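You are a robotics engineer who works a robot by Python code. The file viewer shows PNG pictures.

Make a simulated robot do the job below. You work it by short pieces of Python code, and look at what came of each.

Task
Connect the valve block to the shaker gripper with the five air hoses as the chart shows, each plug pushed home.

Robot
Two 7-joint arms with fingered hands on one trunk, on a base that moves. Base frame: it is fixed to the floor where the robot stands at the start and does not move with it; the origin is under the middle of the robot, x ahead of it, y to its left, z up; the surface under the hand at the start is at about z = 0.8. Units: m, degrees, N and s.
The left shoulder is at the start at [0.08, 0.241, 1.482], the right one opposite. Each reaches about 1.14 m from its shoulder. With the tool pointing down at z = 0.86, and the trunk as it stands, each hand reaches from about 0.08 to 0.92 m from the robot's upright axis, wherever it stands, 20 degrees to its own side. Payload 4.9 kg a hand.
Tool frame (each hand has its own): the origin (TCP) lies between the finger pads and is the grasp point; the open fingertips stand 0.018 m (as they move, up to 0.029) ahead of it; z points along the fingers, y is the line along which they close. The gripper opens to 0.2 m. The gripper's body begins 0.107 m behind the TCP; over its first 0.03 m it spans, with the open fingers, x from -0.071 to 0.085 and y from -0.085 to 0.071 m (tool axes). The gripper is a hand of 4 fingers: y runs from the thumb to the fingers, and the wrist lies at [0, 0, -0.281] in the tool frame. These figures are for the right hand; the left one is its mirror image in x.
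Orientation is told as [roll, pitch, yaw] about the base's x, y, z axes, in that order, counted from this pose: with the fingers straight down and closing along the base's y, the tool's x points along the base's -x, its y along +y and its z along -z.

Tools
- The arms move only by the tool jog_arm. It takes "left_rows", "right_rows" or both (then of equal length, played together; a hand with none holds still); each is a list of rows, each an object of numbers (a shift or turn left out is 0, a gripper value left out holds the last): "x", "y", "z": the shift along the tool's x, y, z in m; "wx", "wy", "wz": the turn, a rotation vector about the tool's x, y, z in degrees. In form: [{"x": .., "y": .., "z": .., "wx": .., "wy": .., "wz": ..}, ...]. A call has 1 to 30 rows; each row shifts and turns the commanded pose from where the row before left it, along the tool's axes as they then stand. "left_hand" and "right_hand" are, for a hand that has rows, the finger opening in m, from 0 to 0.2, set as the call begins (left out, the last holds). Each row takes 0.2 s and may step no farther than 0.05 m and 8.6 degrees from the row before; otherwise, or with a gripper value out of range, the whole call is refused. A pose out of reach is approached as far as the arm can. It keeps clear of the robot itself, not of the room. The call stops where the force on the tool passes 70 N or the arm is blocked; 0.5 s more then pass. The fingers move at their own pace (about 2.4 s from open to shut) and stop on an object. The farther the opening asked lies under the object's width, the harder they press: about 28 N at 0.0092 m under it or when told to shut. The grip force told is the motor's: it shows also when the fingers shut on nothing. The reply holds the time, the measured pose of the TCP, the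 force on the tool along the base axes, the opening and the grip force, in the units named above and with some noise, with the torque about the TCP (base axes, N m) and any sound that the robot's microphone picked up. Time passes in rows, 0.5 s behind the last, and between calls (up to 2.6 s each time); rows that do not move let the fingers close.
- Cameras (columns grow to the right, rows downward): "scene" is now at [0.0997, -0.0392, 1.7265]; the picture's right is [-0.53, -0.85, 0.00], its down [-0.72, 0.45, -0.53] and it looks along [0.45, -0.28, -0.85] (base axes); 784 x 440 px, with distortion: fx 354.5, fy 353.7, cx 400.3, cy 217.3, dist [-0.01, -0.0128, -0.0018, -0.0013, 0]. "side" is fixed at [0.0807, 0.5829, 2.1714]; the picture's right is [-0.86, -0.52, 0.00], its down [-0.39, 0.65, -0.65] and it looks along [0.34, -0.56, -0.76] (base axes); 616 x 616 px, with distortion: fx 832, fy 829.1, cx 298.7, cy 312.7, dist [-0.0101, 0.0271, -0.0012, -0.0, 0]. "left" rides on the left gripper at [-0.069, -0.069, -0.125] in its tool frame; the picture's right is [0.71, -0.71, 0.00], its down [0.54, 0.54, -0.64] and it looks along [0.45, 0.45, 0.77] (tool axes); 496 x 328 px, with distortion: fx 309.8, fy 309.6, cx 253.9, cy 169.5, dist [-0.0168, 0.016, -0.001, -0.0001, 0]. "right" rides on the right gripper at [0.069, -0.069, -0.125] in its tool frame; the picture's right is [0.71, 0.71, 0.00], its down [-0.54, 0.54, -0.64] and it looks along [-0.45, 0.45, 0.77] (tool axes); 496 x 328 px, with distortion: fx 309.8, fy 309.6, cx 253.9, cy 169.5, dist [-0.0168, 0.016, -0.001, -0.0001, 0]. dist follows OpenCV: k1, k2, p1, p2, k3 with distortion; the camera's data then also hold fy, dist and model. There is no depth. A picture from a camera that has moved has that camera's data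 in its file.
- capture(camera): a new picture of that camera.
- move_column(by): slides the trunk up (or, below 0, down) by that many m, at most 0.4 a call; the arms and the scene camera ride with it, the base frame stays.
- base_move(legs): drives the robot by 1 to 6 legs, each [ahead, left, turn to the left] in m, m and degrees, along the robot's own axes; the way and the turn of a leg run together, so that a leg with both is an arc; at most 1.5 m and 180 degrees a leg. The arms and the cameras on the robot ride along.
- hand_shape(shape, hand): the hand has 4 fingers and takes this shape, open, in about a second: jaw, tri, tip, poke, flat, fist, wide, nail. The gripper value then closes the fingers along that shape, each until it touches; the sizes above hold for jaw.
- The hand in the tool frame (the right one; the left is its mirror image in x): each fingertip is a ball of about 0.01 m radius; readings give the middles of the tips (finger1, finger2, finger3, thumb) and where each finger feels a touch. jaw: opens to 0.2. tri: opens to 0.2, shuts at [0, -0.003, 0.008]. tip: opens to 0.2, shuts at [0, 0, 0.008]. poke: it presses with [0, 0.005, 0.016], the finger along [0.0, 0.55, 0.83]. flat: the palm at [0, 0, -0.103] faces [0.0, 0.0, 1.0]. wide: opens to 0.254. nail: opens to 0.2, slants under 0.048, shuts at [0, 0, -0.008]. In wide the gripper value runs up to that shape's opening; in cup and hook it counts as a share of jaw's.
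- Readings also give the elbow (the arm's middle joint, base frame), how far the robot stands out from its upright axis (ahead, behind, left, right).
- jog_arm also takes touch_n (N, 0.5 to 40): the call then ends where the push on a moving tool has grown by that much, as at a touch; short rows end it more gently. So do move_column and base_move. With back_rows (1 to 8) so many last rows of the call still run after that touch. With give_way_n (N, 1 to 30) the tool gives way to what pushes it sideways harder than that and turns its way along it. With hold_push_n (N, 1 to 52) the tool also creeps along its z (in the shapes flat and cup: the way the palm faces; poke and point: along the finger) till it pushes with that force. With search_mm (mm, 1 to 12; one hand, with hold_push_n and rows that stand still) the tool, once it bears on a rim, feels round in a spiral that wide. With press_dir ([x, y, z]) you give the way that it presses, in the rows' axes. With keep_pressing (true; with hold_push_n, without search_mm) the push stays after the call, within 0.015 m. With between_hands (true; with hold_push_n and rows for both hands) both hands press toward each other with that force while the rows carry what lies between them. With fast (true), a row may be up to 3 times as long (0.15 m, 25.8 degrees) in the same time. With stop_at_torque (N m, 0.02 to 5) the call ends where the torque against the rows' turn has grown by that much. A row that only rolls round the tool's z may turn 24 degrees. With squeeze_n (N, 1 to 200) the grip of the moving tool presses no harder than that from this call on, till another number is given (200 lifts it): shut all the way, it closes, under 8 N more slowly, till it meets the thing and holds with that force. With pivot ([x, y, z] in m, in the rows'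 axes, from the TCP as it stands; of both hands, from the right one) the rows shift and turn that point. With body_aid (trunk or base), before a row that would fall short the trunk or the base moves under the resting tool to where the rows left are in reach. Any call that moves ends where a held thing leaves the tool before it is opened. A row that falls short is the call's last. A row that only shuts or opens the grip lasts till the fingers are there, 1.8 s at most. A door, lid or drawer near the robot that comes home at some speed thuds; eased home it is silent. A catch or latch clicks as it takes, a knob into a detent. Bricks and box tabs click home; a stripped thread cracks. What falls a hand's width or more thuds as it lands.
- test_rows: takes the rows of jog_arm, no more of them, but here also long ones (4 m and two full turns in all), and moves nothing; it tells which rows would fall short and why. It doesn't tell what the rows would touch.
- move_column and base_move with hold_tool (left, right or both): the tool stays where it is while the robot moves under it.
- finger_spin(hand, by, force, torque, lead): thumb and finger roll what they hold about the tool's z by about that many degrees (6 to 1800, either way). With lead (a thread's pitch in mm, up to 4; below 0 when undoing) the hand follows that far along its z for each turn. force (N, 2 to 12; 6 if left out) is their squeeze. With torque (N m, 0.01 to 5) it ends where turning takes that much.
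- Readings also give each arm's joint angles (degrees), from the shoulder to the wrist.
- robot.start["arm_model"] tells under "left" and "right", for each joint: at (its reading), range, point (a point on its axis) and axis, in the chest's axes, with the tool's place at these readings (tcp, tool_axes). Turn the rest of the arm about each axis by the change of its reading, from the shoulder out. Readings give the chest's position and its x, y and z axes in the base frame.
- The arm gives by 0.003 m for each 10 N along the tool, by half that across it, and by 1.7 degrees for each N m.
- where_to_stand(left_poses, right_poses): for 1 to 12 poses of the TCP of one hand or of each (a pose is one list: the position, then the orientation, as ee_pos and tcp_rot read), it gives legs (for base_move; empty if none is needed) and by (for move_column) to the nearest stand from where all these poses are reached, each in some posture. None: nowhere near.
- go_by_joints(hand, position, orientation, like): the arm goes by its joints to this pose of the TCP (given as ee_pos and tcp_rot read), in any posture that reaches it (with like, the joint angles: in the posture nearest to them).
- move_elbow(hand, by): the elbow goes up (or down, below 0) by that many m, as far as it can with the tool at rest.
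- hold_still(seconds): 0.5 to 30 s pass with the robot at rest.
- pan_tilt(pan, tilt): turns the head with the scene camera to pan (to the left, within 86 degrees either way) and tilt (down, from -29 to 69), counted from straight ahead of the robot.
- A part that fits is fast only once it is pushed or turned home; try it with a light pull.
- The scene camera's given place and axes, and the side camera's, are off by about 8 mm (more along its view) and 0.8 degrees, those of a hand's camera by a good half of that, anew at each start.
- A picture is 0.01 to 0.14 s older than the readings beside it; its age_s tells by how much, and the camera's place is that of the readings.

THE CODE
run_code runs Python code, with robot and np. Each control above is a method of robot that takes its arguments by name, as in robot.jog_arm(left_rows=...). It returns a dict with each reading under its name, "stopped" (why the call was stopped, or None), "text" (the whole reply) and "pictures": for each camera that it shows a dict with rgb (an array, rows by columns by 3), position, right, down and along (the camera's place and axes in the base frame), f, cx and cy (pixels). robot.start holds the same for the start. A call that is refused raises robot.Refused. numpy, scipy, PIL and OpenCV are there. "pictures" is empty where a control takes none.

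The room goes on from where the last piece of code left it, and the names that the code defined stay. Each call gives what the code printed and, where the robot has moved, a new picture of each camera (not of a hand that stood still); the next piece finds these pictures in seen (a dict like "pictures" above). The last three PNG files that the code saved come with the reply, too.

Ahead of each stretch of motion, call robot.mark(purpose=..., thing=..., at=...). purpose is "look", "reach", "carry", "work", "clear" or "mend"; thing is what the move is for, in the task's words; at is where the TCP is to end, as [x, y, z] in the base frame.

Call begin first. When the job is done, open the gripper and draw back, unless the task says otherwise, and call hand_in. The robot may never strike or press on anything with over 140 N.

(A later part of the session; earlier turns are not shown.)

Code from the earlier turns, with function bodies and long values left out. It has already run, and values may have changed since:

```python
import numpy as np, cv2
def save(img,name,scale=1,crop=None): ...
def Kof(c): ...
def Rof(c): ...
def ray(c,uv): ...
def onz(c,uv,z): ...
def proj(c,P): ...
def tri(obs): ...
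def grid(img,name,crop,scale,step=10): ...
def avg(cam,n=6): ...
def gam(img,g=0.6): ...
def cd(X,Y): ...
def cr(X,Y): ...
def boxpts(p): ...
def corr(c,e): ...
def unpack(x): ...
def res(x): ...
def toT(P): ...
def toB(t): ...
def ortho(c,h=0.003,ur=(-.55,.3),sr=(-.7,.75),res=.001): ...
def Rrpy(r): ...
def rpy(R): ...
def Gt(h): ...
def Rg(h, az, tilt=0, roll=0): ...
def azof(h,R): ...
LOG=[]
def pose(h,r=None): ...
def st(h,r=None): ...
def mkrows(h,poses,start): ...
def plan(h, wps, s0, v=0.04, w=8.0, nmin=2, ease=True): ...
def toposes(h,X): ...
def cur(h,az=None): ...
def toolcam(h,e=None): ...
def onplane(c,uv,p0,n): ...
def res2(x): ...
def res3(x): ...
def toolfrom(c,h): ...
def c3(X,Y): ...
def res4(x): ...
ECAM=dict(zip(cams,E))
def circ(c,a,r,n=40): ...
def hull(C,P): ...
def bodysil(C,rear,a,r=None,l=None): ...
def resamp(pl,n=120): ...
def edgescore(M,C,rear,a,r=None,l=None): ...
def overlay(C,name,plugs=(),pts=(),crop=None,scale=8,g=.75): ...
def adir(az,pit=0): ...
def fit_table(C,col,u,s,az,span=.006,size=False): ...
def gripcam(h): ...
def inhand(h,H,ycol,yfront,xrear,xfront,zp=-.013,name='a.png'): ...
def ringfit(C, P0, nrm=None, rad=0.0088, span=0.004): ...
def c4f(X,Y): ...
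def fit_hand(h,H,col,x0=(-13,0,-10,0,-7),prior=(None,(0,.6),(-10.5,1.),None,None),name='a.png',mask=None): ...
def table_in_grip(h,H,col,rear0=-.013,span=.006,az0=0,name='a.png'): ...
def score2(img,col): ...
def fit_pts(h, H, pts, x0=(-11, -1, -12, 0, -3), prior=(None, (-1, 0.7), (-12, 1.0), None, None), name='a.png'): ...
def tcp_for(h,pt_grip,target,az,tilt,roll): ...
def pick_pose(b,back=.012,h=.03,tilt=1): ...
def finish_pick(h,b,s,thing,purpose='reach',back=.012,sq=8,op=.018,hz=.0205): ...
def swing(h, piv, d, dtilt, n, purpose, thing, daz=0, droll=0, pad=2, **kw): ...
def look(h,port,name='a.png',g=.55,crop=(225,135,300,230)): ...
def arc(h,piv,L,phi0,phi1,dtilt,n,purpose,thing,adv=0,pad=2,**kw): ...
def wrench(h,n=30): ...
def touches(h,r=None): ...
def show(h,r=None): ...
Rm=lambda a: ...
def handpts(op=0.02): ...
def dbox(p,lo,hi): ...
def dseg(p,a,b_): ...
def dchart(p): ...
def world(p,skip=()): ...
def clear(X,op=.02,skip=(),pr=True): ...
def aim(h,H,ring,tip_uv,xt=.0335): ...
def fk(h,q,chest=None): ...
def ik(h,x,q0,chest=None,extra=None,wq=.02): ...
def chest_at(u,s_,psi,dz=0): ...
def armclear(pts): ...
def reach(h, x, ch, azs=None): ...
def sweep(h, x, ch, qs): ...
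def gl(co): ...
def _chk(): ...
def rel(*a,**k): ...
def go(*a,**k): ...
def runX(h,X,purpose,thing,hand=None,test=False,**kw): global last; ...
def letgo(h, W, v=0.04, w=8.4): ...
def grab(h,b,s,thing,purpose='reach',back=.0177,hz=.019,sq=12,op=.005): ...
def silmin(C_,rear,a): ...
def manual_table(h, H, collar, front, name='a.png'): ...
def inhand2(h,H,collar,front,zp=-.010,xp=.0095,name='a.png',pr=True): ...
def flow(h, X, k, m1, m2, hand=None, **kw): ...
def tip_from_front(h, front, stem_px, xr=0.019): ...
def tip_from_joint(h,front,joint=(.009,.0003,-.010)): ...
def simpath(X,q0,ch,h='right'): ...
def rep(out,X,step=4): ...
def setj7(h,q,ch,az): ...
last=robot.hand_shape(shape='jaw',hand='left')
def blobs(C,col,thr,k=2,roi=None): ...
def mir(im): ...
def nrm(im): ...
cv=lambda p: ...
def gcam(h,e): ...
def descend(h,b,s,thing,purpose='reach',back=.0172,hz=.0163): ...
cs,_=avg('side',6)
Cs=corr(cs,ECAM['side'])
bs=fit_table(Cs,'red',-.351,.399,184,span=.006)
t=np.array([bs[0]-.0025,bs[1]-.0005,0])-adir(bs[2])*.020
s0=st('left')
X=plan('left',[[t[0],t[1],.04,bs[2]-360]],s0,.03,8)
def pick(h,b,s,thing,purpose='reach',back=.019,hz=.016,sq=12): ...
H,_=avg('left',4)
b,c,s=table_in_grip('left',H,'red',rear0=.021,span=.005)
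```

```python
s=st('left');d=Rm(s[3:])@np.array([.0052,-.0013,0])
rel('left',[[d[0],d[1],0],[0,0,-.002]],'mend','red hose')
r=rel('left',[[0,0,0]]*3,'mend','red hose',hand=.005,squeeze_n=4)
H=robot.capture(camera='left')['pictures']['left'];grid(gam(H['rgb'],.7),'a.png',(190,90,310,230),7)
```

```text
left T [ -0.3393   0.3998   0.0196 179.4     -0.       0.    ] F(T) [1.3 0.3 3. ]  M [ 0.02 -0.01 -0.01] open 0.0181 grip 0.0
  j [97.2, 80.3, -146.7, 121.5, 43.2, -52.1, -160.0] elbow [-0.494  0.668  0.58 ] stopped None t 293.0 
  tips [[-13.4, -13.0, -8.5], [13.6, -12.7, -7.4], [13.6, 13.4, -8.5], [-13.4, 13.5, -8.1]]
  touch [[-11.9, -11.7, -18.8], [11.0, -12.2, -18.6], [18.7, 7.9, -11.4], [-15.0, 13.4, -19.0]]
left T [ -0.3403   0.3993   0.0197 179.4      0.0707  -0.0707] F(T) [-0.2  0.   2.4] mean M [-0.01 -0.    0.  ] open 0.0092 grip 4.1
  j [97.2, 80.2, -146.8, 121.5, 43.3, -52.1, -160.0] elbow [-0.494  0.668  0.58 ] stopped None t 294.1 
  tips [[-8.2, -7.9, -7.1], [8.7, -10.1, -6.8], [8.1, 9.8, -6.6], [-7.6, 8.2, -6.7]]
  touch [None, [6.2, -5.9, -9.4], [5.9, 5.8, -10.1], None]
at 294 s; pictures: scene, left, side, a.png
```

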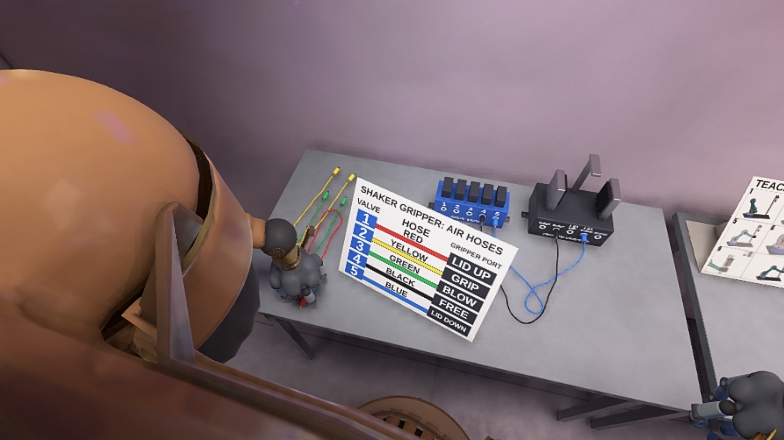

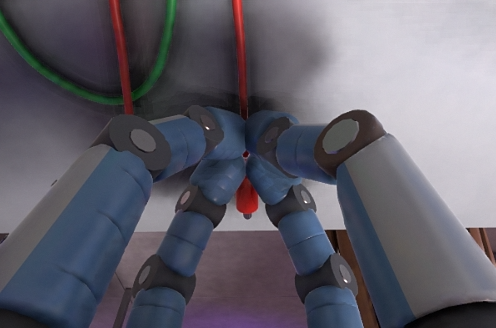

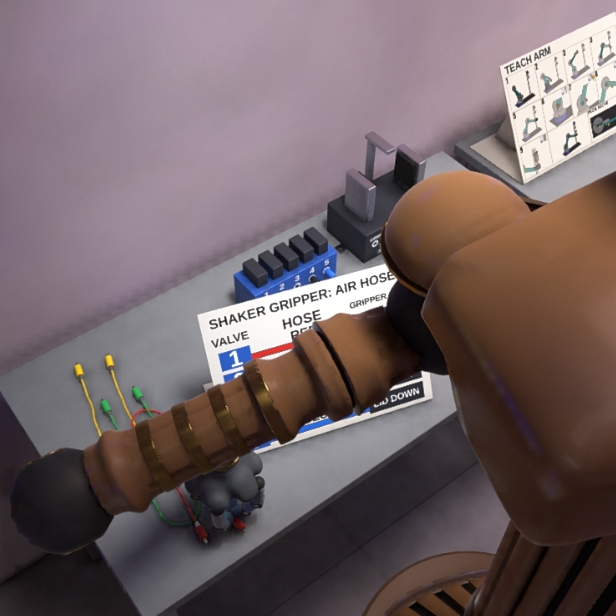

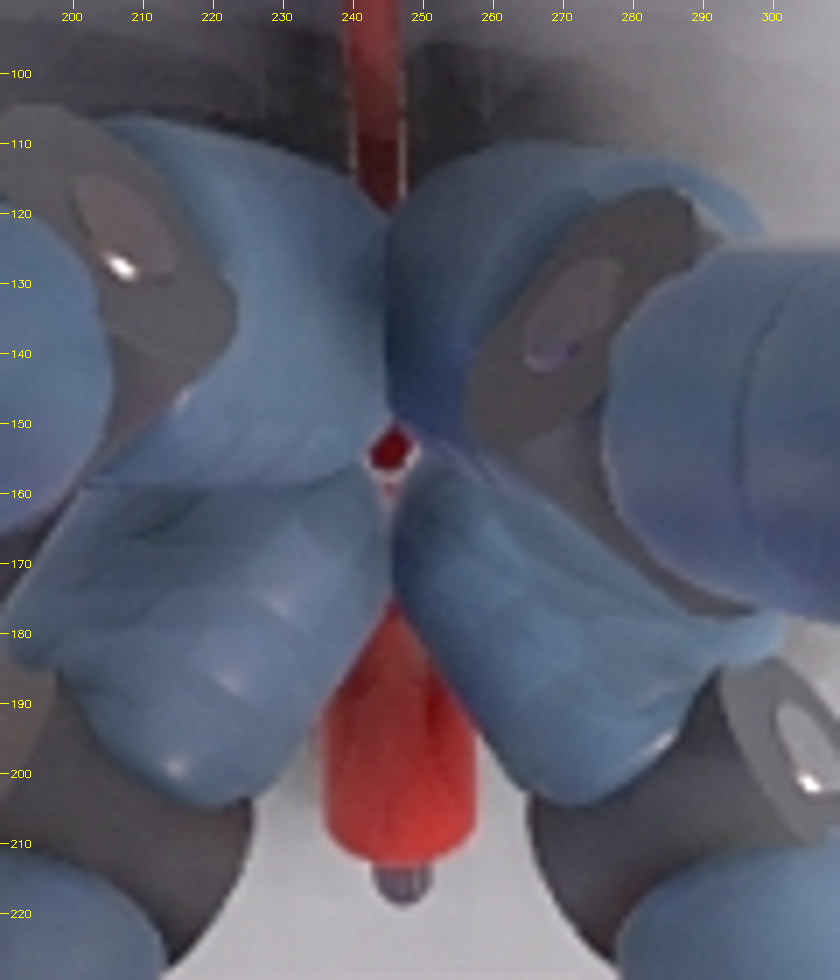

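```python
s0=st('left');s0[3]=s0[3]-360 if s0[3]>90 else s0[3]
WR=[[-.338,.401,.034,-177],[-.315,.412,.042,-162]]
X=plan('left',WR,s0,.008,5);print(len(X))
r=runX('left',X,'carry','red hose')
H=robot.capture(camera='left')['pictures']['left'];grid(gam(H['rgb'],.7),'a.png',(190,90,310,230),7)
```

```text
8
left T [  -0.3138    0.4147    0.0399 -161.9001    0.1414    0.2828] F(T) [-1.   0.8  0.3]  M [-0.01  0.01  0.01] open 0.0047 grip 0.0
  j [96.4, 83.0, -143.8, 121.0, 48.6, -51.0, -144.7] elbow [-0.488  0.672  0.599] stopped None t 296.0 
  tips [[-9.2, -9.5, -8.3], [9.3, -9.7, -9.3], [9.8, 9.1, -9.8], [-8.4, 9.3, -9.1]]
  touch [None, None, None, None]
at 296 s; pictures: scene, left, side, a.png
```

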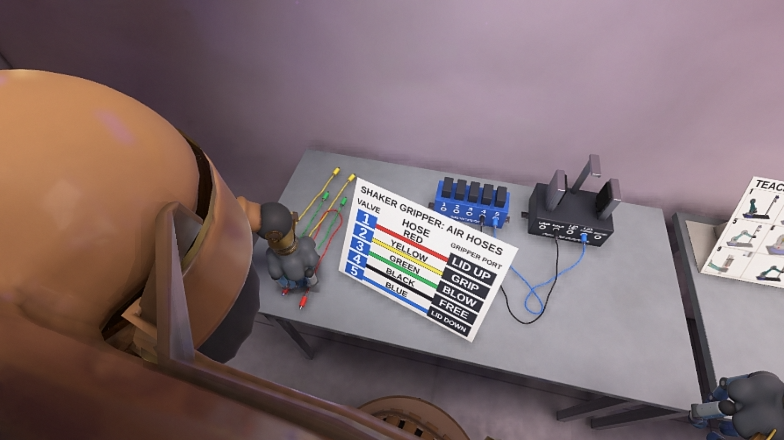

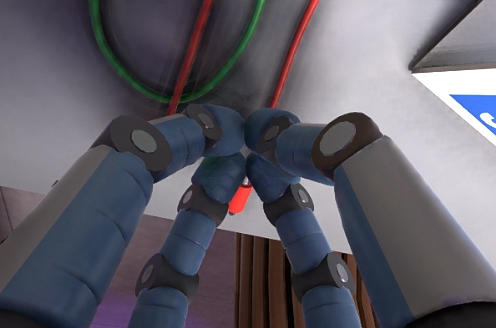

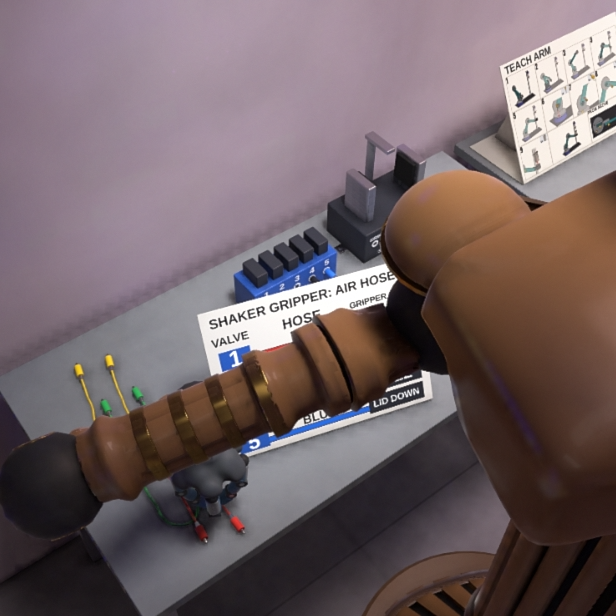

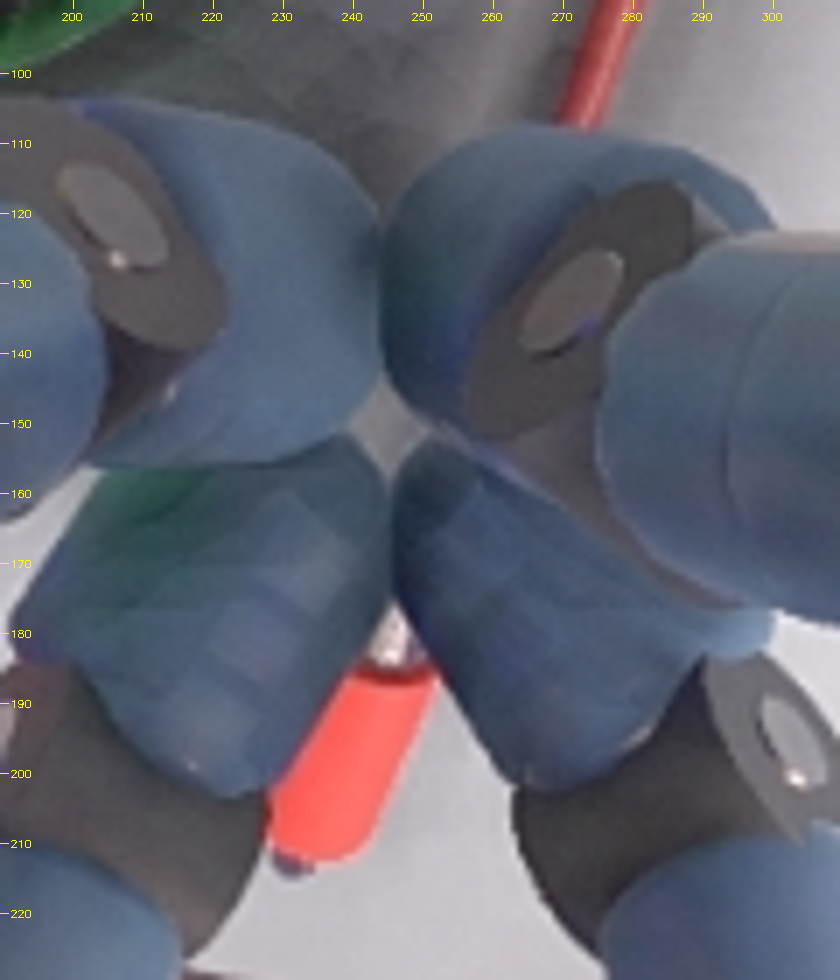

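```python
cs,_=avg('side',6);Cs=corr(cs,ECAM['side']);bs=fit_table(Cs,'red',-.354,.401,180,span=.006)
t=np.array([bs[0]-.001,bs[1]-.0005,0])-adir(bs[2])*.021
s0=st('left');X=plan('left',[[t[0],t[1],.034,bs[2]-360+1,-10]],s0,.03,8)
print(runX('left',X,'','',test=True))
r=runX('left',X,'mend','red hose',hand=.018)
H,_=avg('left',5);b,c,s=table_in_grip('left',H,'red',rear0=.021,span=.006)
```

```text
plug rear u,s,az [-354.14  402.55  180.  ] score 0.216
every row is in reach
left fingertips at the last pose, as now bent (base frame): [[0.564, 0.045, 0.827], [0.547, 0.052, 0.824], [0.541, 0.034, 0.824], [0.558, 0.028, 0.827]]
left T [  -0.3328    0.4005    0.0359 -178.9314   -9.6749   -0.2494] F(T) [-0.5  0.4 -0.2]  M [-0.03  0.01  0.06] open 0.0167 grip 0.2
  j [106.6, 77.8, -146.8, 126.4, 28.4, -53.9, -156.9] elbow [-0.565  0.679  0.561] stopped None t 297.6 
  tips [[-13.9, -14.1, -8.5], [13.4, -13.8, -7.9], [13.3, 13.3, -8.0], [-13.5, 13.4, -9.3]]
  touch [None, None, None, None]
plug rear u,s,az [-356.46  403.42 -178.11] score 0.121
tool [  -0.3317    0.4015    0.0359 -179.0512   -9.7167   -0.4372] centre in grip frame [ 41.7  -2.  -20.2] yaw 0.9
at 298 s; pictures: scene, left, side, a.png
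```

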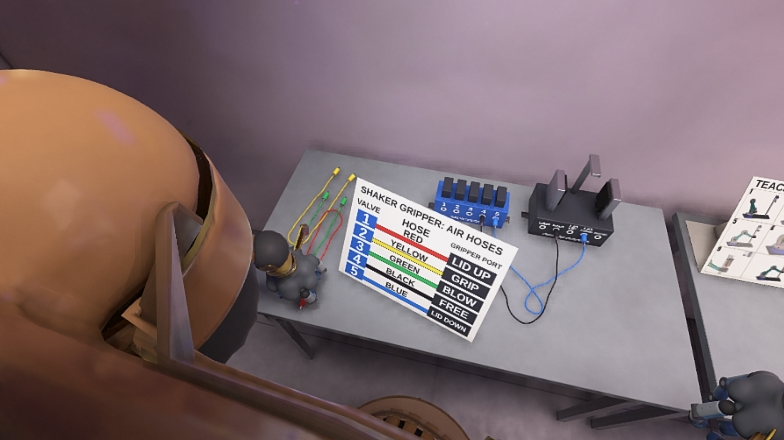

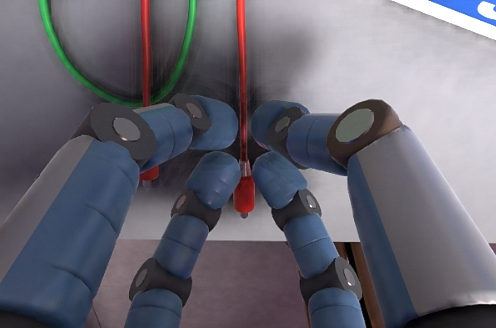

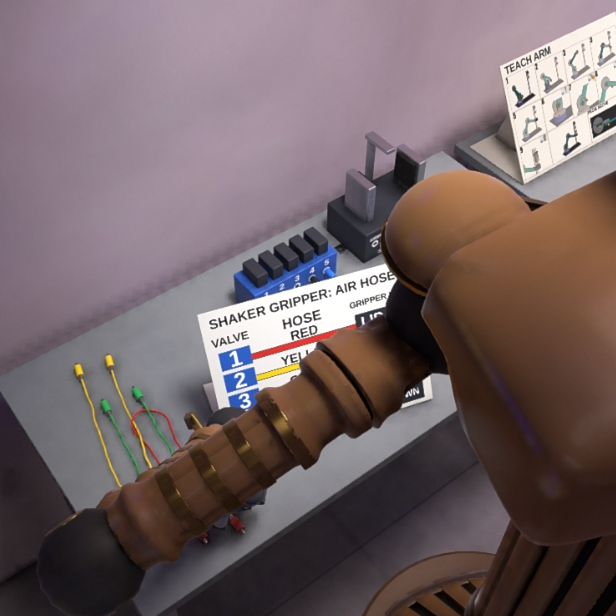

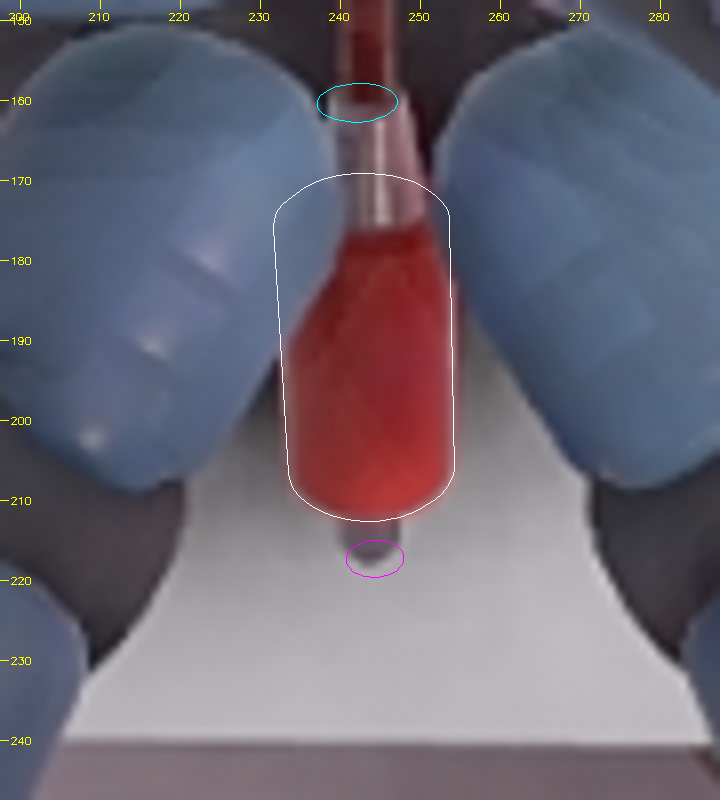

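```python
f_=adir(s[3]);l_=adir(s[3]+90);d=f_*.0056+l_*(-.0013)
s1=st('left');X=[s1+np.r_[d[:2]*.7,-.005,0,0,0],s1+np.r_[d[:2],-.011,0,0,0],s1+np.r_[d[:2],-.0165,0,0,0]]
tx=runX('left',X,'','',test=True);print(tx)
if tx.startswith('every'):
    rel('left',np.diff(np.vstack([s1,X]),axis=0),'mend','red hose')
    H,_=avg('left',3);b,c,s=table_in_grip('left',H,'red',rear0=.019,span=.003)
```

```text
left hand would fall short: row 1, 3 (row 1: joint 1, 3 at its end (1 is at the shoulder); short by 0.009 m and 0.0 degrees; another posture of the arm reaches the last pose; with body_aid the robot looks for a place from which the rows are in reach)
left fingertips at the last pose, as now bent (base frame): [[0.565, 0.051, 0.812], [0.54, 0.06, 0.808], [0.531, 0.035, 0.808], [0.555, 0.026, 0.811]]
at 298 s; pictures: scene, side
```

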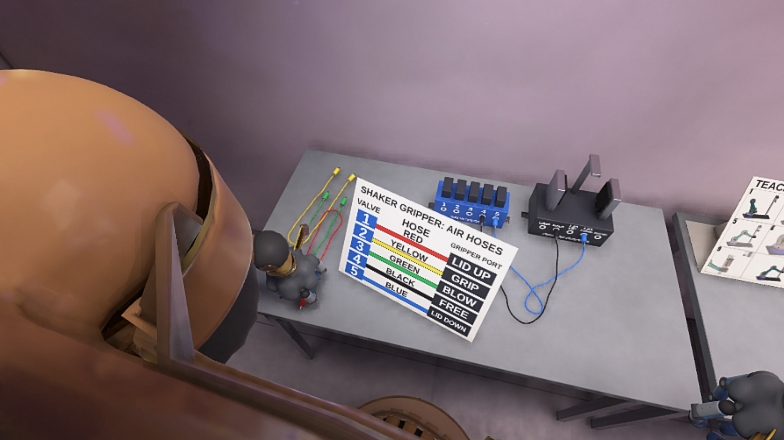

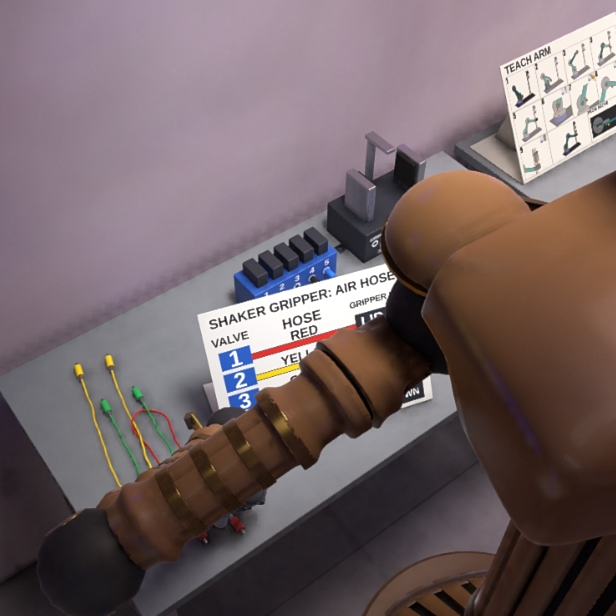

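```python
ch=chest_at(-.756,.045,-9)
for x in ([-.338,.403,.019,-179,-10,0],[-.315,.463,.019,-179,-10,0]):
    q,ep,er=ik('left',np.array(x),np.array(last['left_joint angles']),ch);print(q.round(0),ep.round(2),er.round(2))
robot.mark(purpose='mend',thing='red hose',at=[float(a) for a in last['left_ee_pos']])
last=robot.base_move(legs=[[0,0,10]],hold_tool='left');LOG.append(last);show('left');print(last['robot x, y, heading'],toT(last['chest position']).round(3))
H,_=avg('left',5);b,c,s=table_in_grip('left',H,'red',rear0=.024,span=.006)
```

```text
[  95.   73. -143.  123.   31.  -57. -160.] 0.0 0.0
[  94.   78. -142.  118.   37.  -49. -165.] 0.0 0.0
left T [  -0.3332    0.4001    0.0355 -178.9314   -9.6749   -0.2494] F(T) [ 0.1  0.6 -0.4]  M [-0.02  0.02 -0.01] open 0.0167 grip 0.0
  j [106.6, 77.7, -146.8, 126.3, 28.3, -53.9, -156.8] elbow [-0.565  0.679  0.561] stopped None t 298.1 
  tips [[-13.9, -14.1, -8.5], [13.4, -13.8, -7.9], [13.3, 13.3, -8.0], [-13.5, 13.4, -9.3]]
  touch [None, None, None, None]
   cut short leg 1
[0.0247, -0.1301, -41.0] [-0.757  0.045  0.689]
plug rear u,s,az [-356.18  403.56 -177.47] score 0.121
tool [  -0.332     0.4012    0.0354 -179.0201   -9.7203   -0.4258] centre in grip frame [ 41.   -2.3 -19.8] yaw 1.6
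at 298 s; pictures: scene, side, a.png
```

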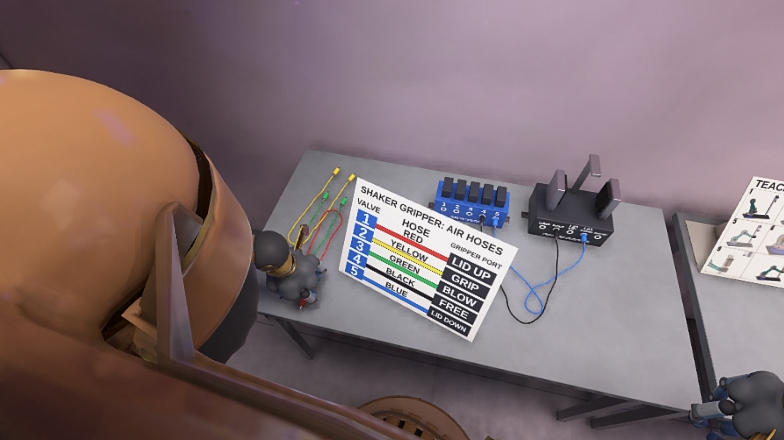

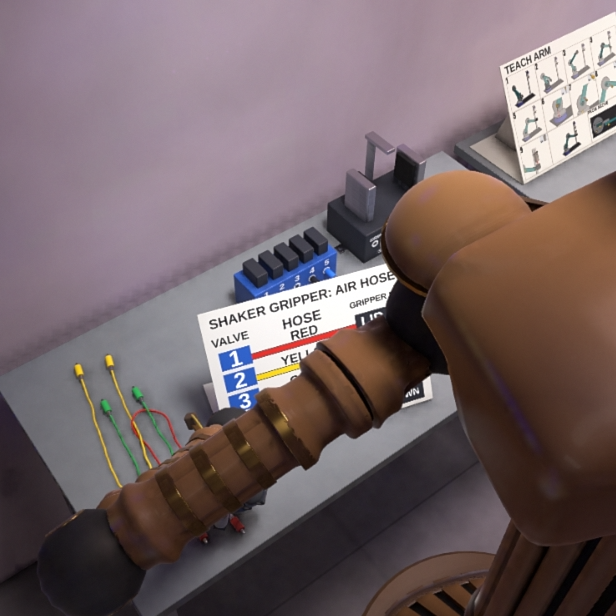

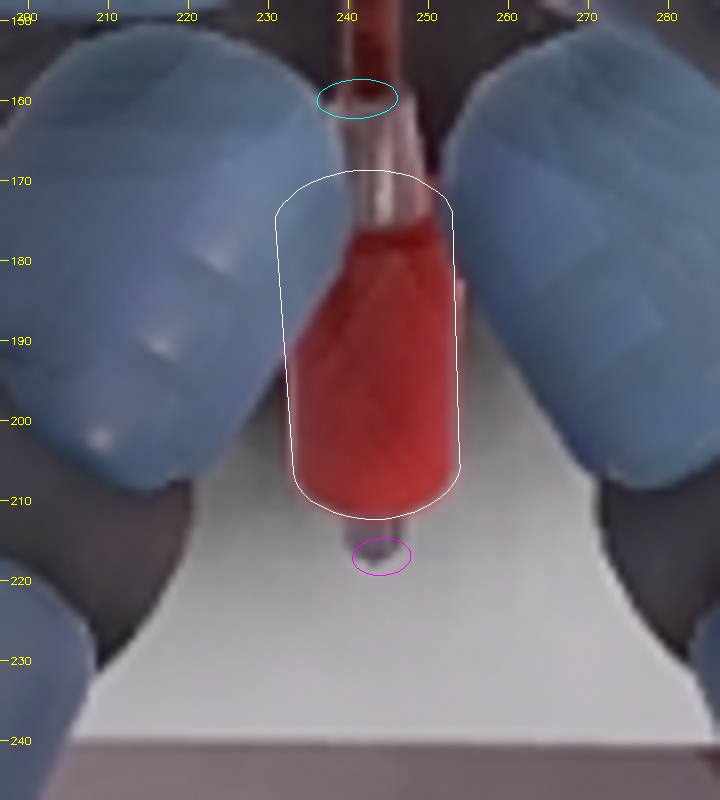

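```python
print(last['text'][:300])
rel('left',[[0,0,.001,0,2.5],[0,0,.001,0,2.5]],'mend','red hose')
robot.mark(purpose='mend',thing='red hose',at=[float(a) for a in last['left_ee_pos']])
last=robot.base_move(legs=[[0,0,10]],hold_tool='left');LOG.append(last);show('left');print(last['robot x, y, heading'],toT(last['chest position']).round(3))
H,_=avg('left',5);b,c,s=table_in_grip('left',H,'red',rear0=.024,span=.006)
```

```text
time_s: 298.1
left_ee_pos: [0.5524, 0.0389, 0.8355]
left_tcp_rot: [-6.7, -7.0, 24.5]
left_force: [0.3, 0.5, -0.4]
left_moment: [-0.01, 0.03, -0.01]
left_opening: 0.0167
left_gripper_force: 0.0
left_shape: jaw
left_fingertips: [[-0.0198, 0.0002, 0.0085], [-0.0003, 0.0192, 0.0079], [0.0188, 0.0, 0.008
left T [  -0.3327    0.4013    0.0373 -178.9248   -4.9478   -0.43  ] F(T) [-0.7 -0.6 -1. ]  M [-0.03  0.02  0.  ] open 0.0167 grip 0.0
  j [99.9, 81.1, -146.8, 125.1, 36.0, -52.6, -154.8] elbow [-0.516  0.676  0.586] stopped None t 299.0 
  tips [[-13.9, -14.1, -8.5], [13.4, -13.8, -7.9], [13.3, 13.3, -8.0], [-13.5, 13.4, -9.3]]
  touch [None, None, None, None]
left T [  -0.3307    0.3999    0.0368 -179.1182   -4.8065   -0.4296] F(T) [-0.4  0.3 -0.5]  M [-0.01  0.02  0.03] open 0.0167 grip 0.0
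  j [87.5, 77.4, -141.7, 122.9, 39.9, -56.7, -157.2] elbow [-0.533  0.688  0.56 ] stopped None t 301.1 
  tips [[-13.9, -14.1, -8.5], [13.4, -13.8, -7.9], [13.3, 13.3, -8.0], [-13.5, 13.4, -9.3]]
  touch [None, None, None, None]
[0.0212, -0.1324, -31.1] [-0.757  0.047  0.687]
plug rear u,s,az [-356.21  402.78 -177.11] score 0.147
tool [  -0.3312    0.3998    0.0376 -179.0325   -4.6621   -0.3791] centre in grip frame [ 40.1  -2.8 -25.4] yaw 1.9
at 301 s; pictures: scene, right, left, side, a.png
```

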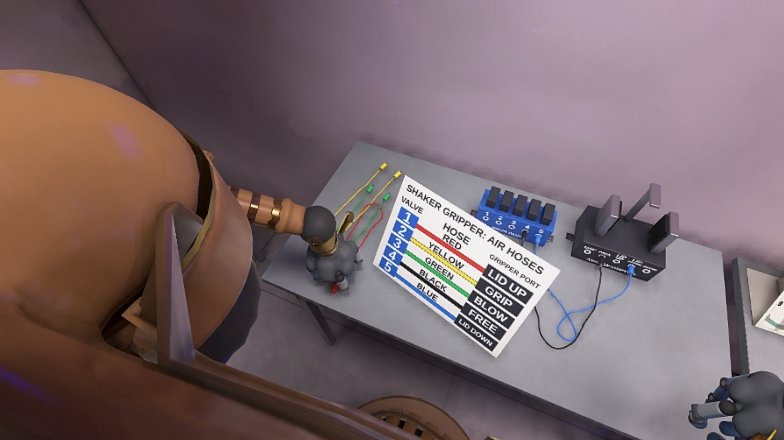

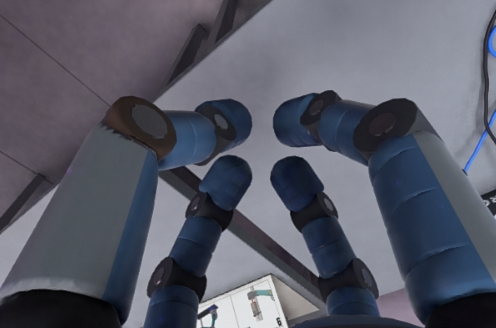

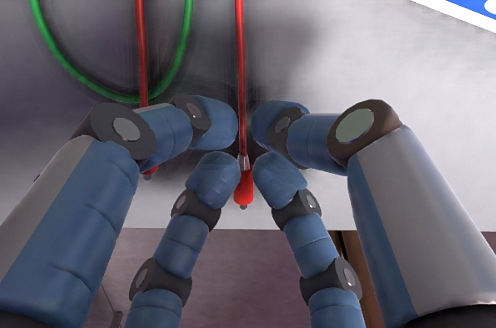

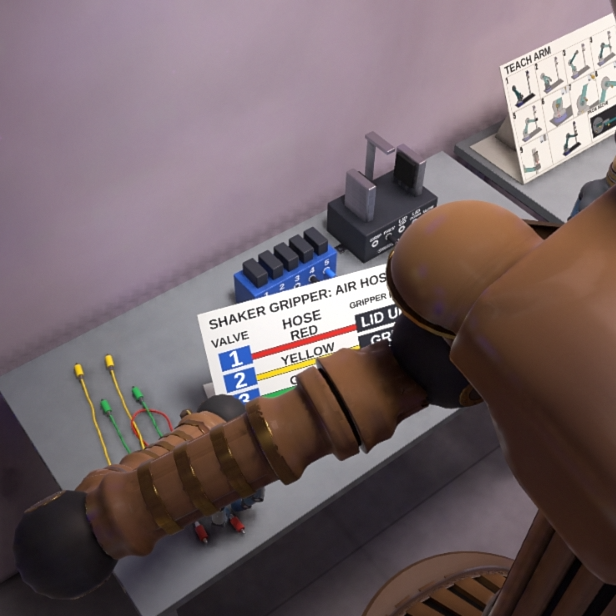

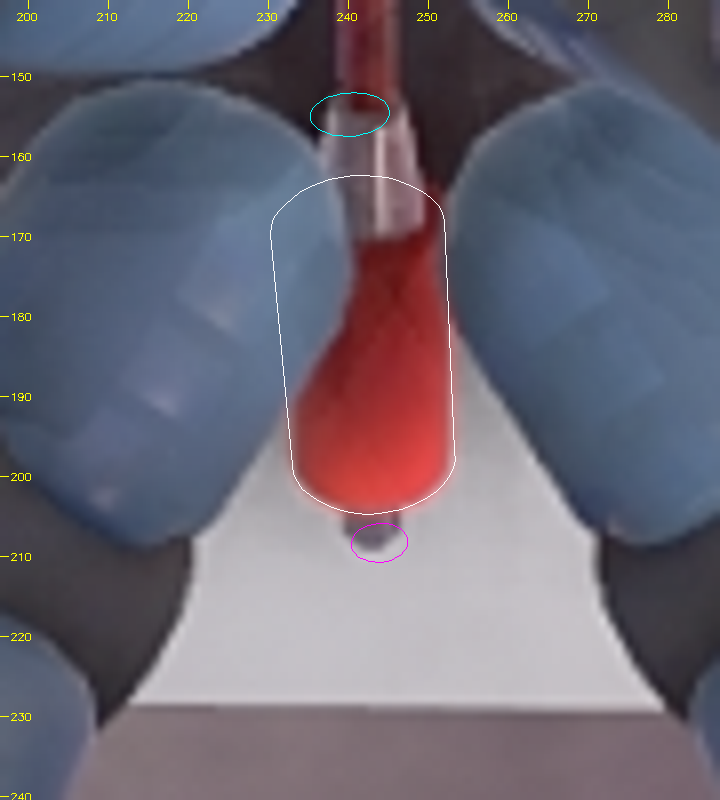

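```python
f_=adir(s[3]);l_=adir(s[3]+90);d=f_*.0062+l_*(-.0020)
s1=st('left');X=[s1+np.r_[d[:2]*.7,-.005,0,-4,.3],s1+np.r_[d[:2],-.011,0,-6,.4],s1+np.r_[d[:2],-.0175,0,-6,.4]]
tx=runX('left',X,'','',test=True);print(tx)
if tx.startswith('every'):
    rel('left',np.diff(np.vstack([s1,X]),axis=0),'mend','red hose')
    H,_=avg('left',3);b,c,s=table_in_grip('left',H,'red',rear0=.019,span=.003)
```

```text
every row is in reach
left fingertips at the last pose, as now bent (base frame): [[0.567, 0.05, 0.814], [0.542, 0.059, 0.809], [0.533, 0.034, 0.809], [0.557, 0.024, 0.813]]
left T [  -0.3393    0.3997    0.0211 -178.9696  -10.5925    0.2405] F(T) [-0.6 -0.1  4.3]  M [-0.01  0.05  0.03] open 0.0169 grip 0.2
  j [89.9, 76.8, -146.3, 123.7, 28.0, -52.9, -151.2] elbow [-0.554  0.692  0.55 ] stopped None t 302.1 
  tips [[-13.9, -14.1, -8.5], [11.9, -11.9, -7.7], [12.7, 13.1, -7.5], [-13.5, 13.4, -9.3]]
  touch [None, [15.2, -6.2, -19.3], [14.3, 8.2, -19.9], None]
plug rear u,s,az [-356.47  400.51 -178.82] score 0.111
tool [  -0.3381    0.4       0.0222 -178.9936  -10.5088    0.255 ] centre in grip frame [33.2 -0.8 -7.3] yaw 0.2
at 302 s; pictures: scene, left, side, a.png
```

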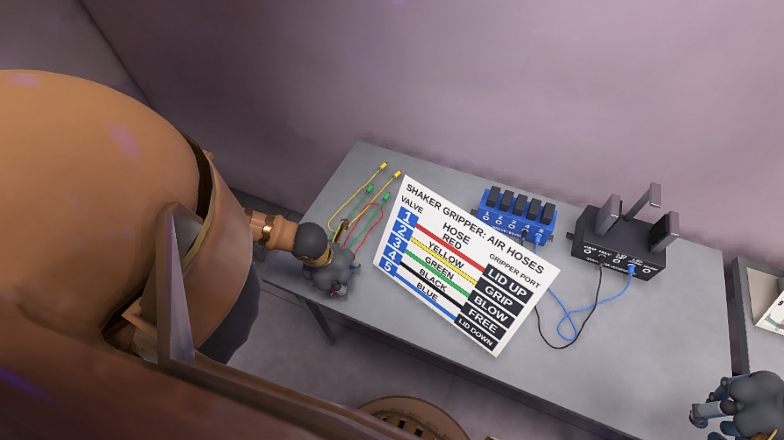

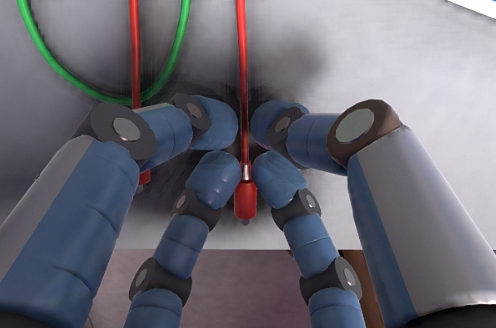

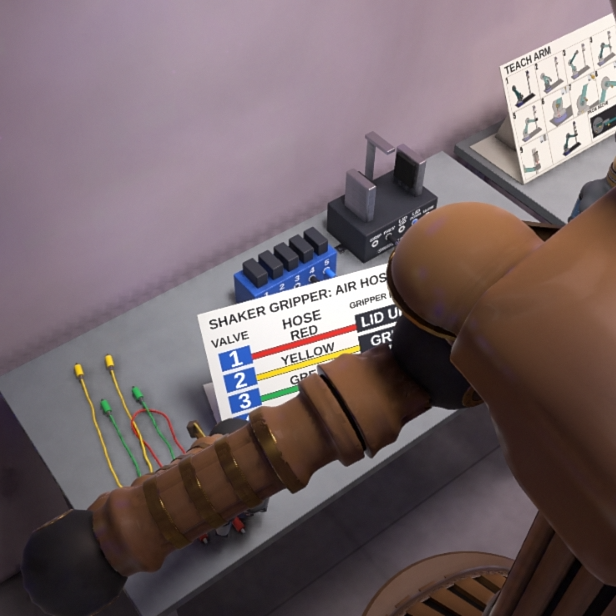

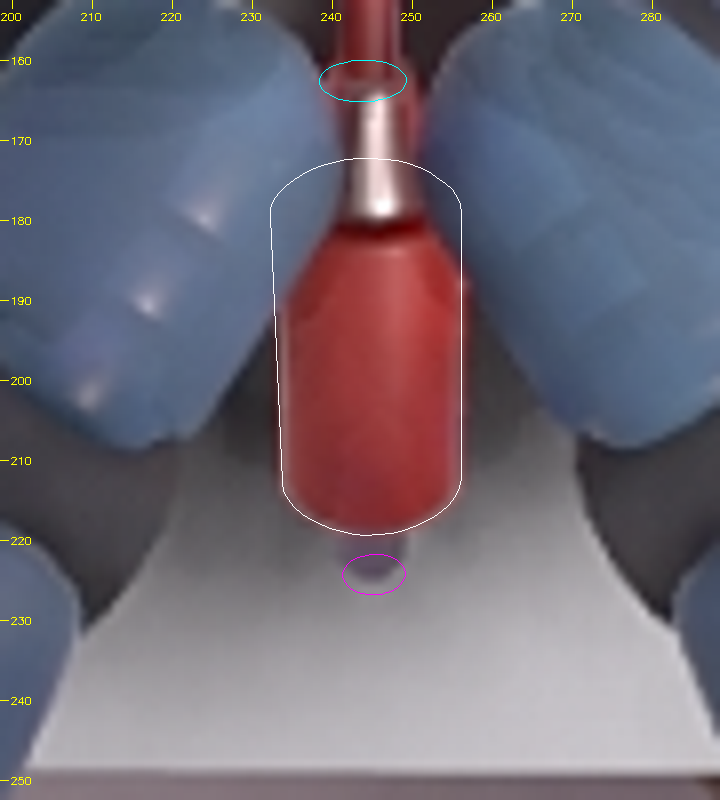

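```python
rel('left',[[0,0,-.0012]],'mend','red hose',quiet=True)
r=rel('left',[[0,0,0]]*2,'mend','red hose',hand=.005,squeeze_n=4)
if r['left_gripper_force']>2 and not r['stopped']:
    r=rel('left',[[0,0,0]]*2,'mend','red hose',hand=0.,squeeze_n=12)
    if r['left_opening']>.003 and not r['stopped']:
        r=rel('left',[[0,0,.003],[0,0,.005,0,1],[0,0,.006,0,2],[0,0,.005,0,2]],'carry','red hose')
H=robot.capture(camera='left')['pictures']['left'];grid(gam(H['rgb'],.7),'a.png',(190,90,310,240),7)
```

```text
left T [  -0.3385    0.4022    0.021  -178.9699  -10.5218    0.1698] F(T) [-2.1  0.2  8.4] mean M [ 0.07  0.1  -0.04] open 0.0053 grip 0.1
  j [89.7, 76.9, -146.3, 123.7, 28.3, -53.0, -151.2] elbow [-0.548  0.687  0.551] stopped None t 304.1 
  tips [[-9.9, -9.5, -8.7], [8.0, -9.4, -9.2], [7.8, 11.0, -9.6], [-9.1, 9.3, -9.0]]
  touch [None, [10.0, -4.6, -16.4], [8.9, 5.2, -14.8], None]
at 304 s; pictures: scene, left, side, a.png
```

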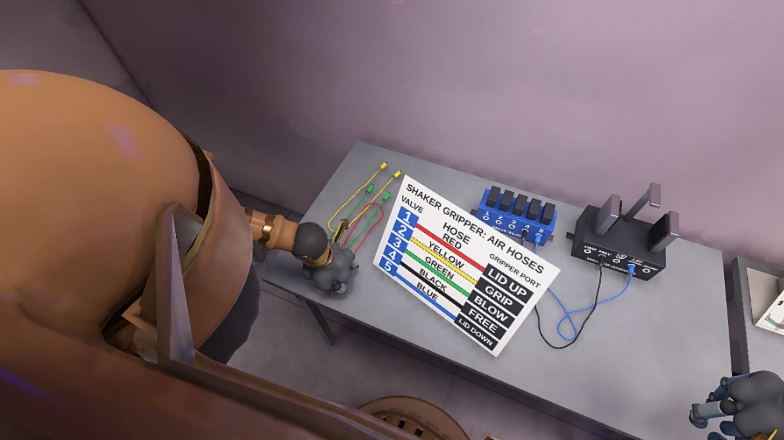

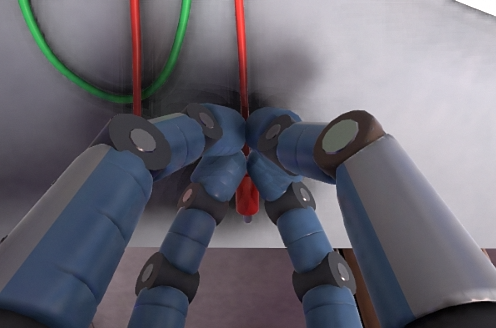

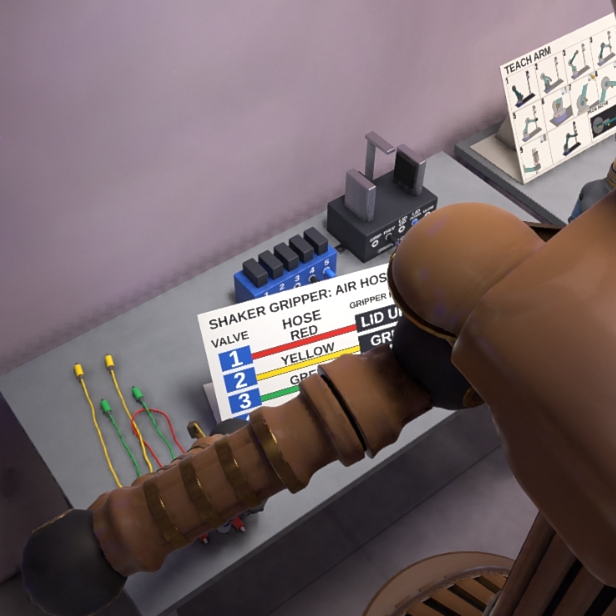

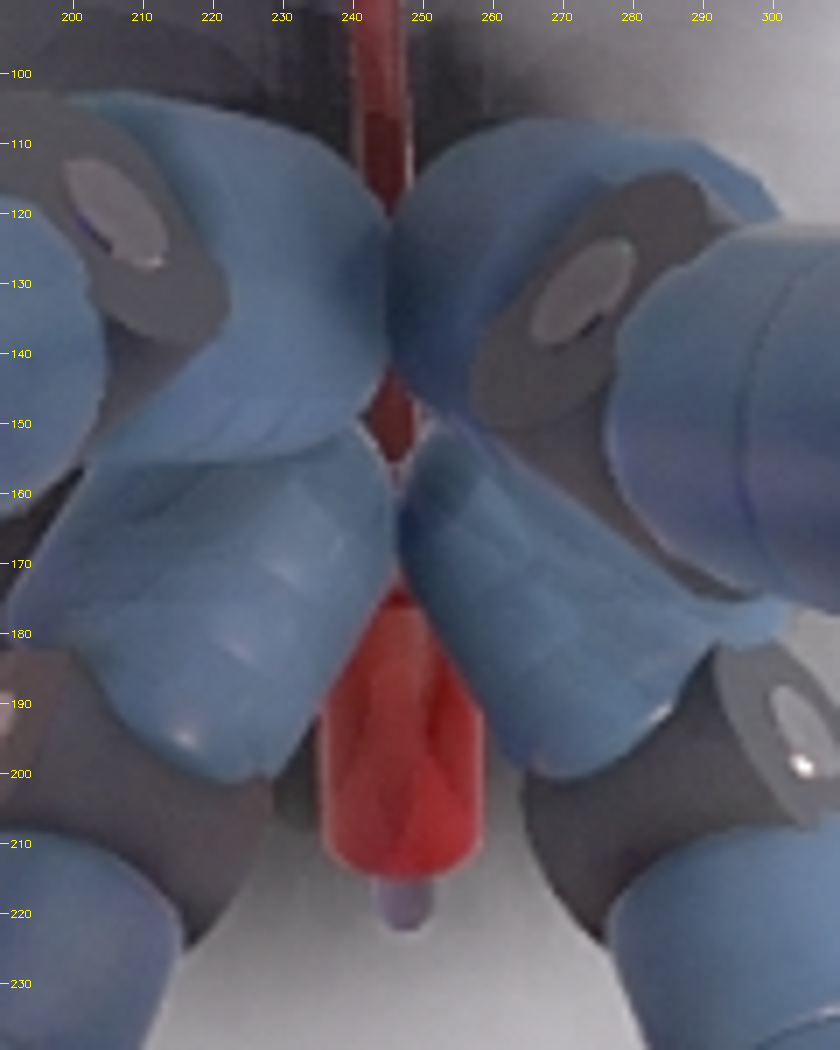

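```python
r=rel('left',[[0,0,.003],[0,0,.004,0,1],[0,0,.005,0,2],[0,0,.005,0,2]],'carry','red hose')
H=robot.capture(camera='left')['pictures']['left'];grid(gam(H['rgb'],.7),'a.png',(190,90,310,240),7)
```

```text
left T [  -0.337     0.4007    0.0367 -179.0399   -5.5131   -0.1483] F(T) [ 0.1  0.1 -0.2]  M [ 0.   -0.03 -0.01] open 0.0046 grip 0.0
  j [85.6, 80.0, -144.4, 123.9, 37.5, -53.5, -152.5] elbow [-0.518  0.689  0.577] stopped None t 305.4 
  tips [[-8.3, -9.5, -9.4], [9.5, -7.6, -9.0], [9.5, 7.6, -8.8], [-9.3, 9.1, -8.3]]
  touch [None, None, [7.9, 3.1, -13.5], None]
at 305 s; pictures: scene, left, side, a.png
```

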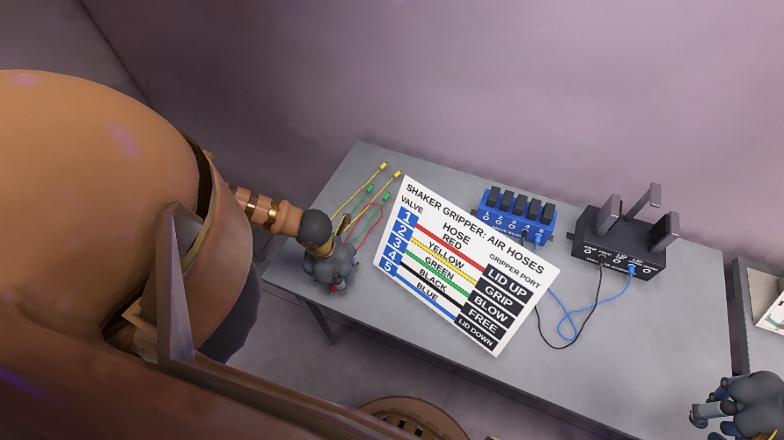

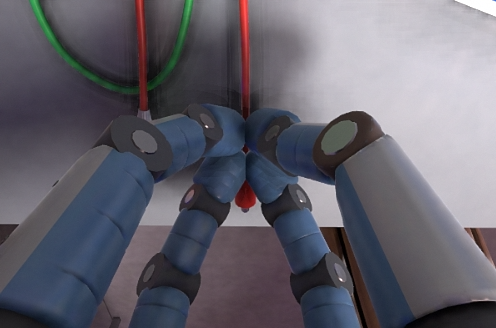

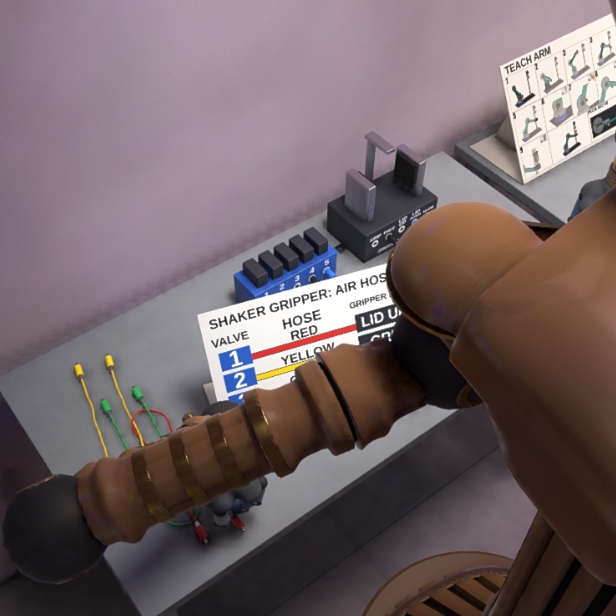

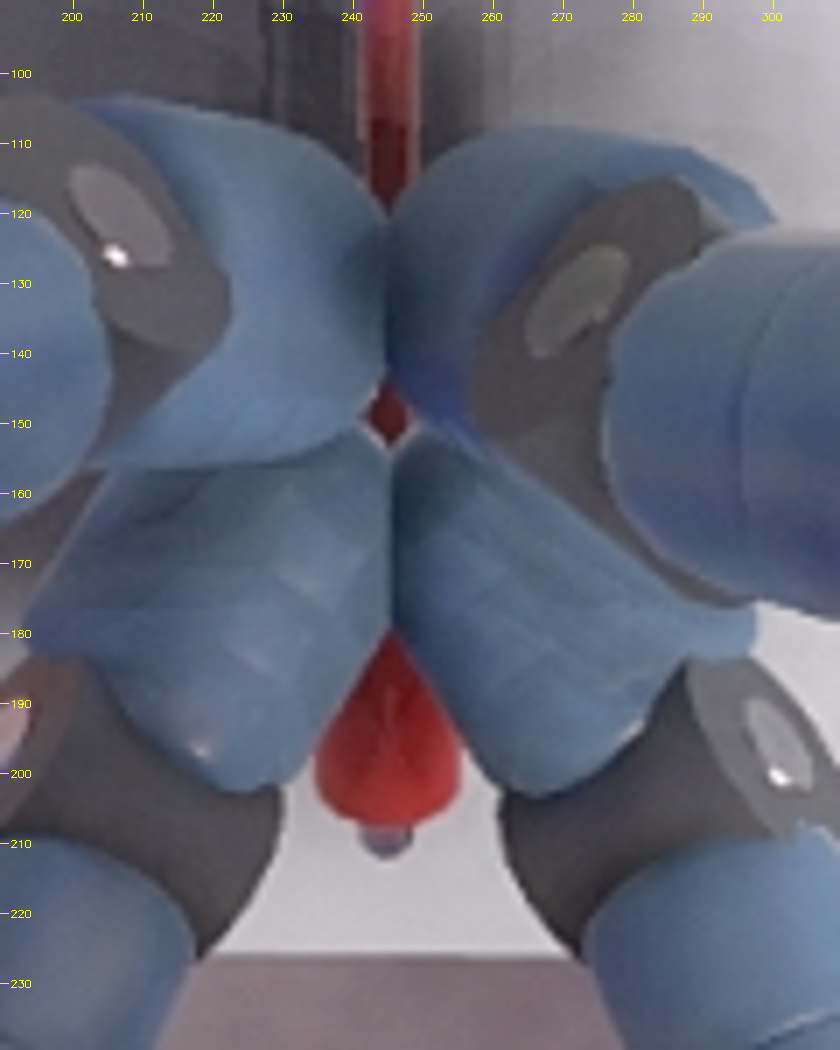

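```python
s0=st('left');s0[3]=s0[3]-360 if s0[3]>90 else s0[3]
WR=[[-.32,.412,.04,-168,-3],[-.275,.435,.043,-148,0],[-.20,.452,.046,-125,0],[-.10,.448,.048,-103,0],[-.03,.37,.05,-93,0],[-.03,.22,.055,-90,0]]
XR=plan('left',WR,s0,.018,5.5);print(len(XR));clear(XR,.006)
X=plan('left',WR[:3],s0,.018,5.5)
r=runX('left',X,'carry','red hose')
H=robot.capture(camera='left')['pictures']['left'];grid(gam(H['rgb'],.7),'a.png',(190,90,310,240),7)
```

```text
33
{'table': (np.float64(19.5), 'FLdistal', 0)}
left T [  -0.2018    0.4508    0.0437 -125.1006    0.2828    0.1414] F(T) [-0.3 -0.7  0. ]  M [0.03 0.02 0.02] open 0.0051 grip 0.1
  j [83.0, 73.0, -124.9, 103.7, 62.4, -62.2, -128.0] elbow [-0.494  0.665  0.537] stopped None t 308.3 
  tips [[-8.3, -9.5, -9.4], [9.6, -8.9, -9.4], [9.1, 9.6, -8.6], [-9.3, 9.1, -8.3]]
  touch [None, None, None, None]
at 308 s; pictures: scene, left, side, a.png
```

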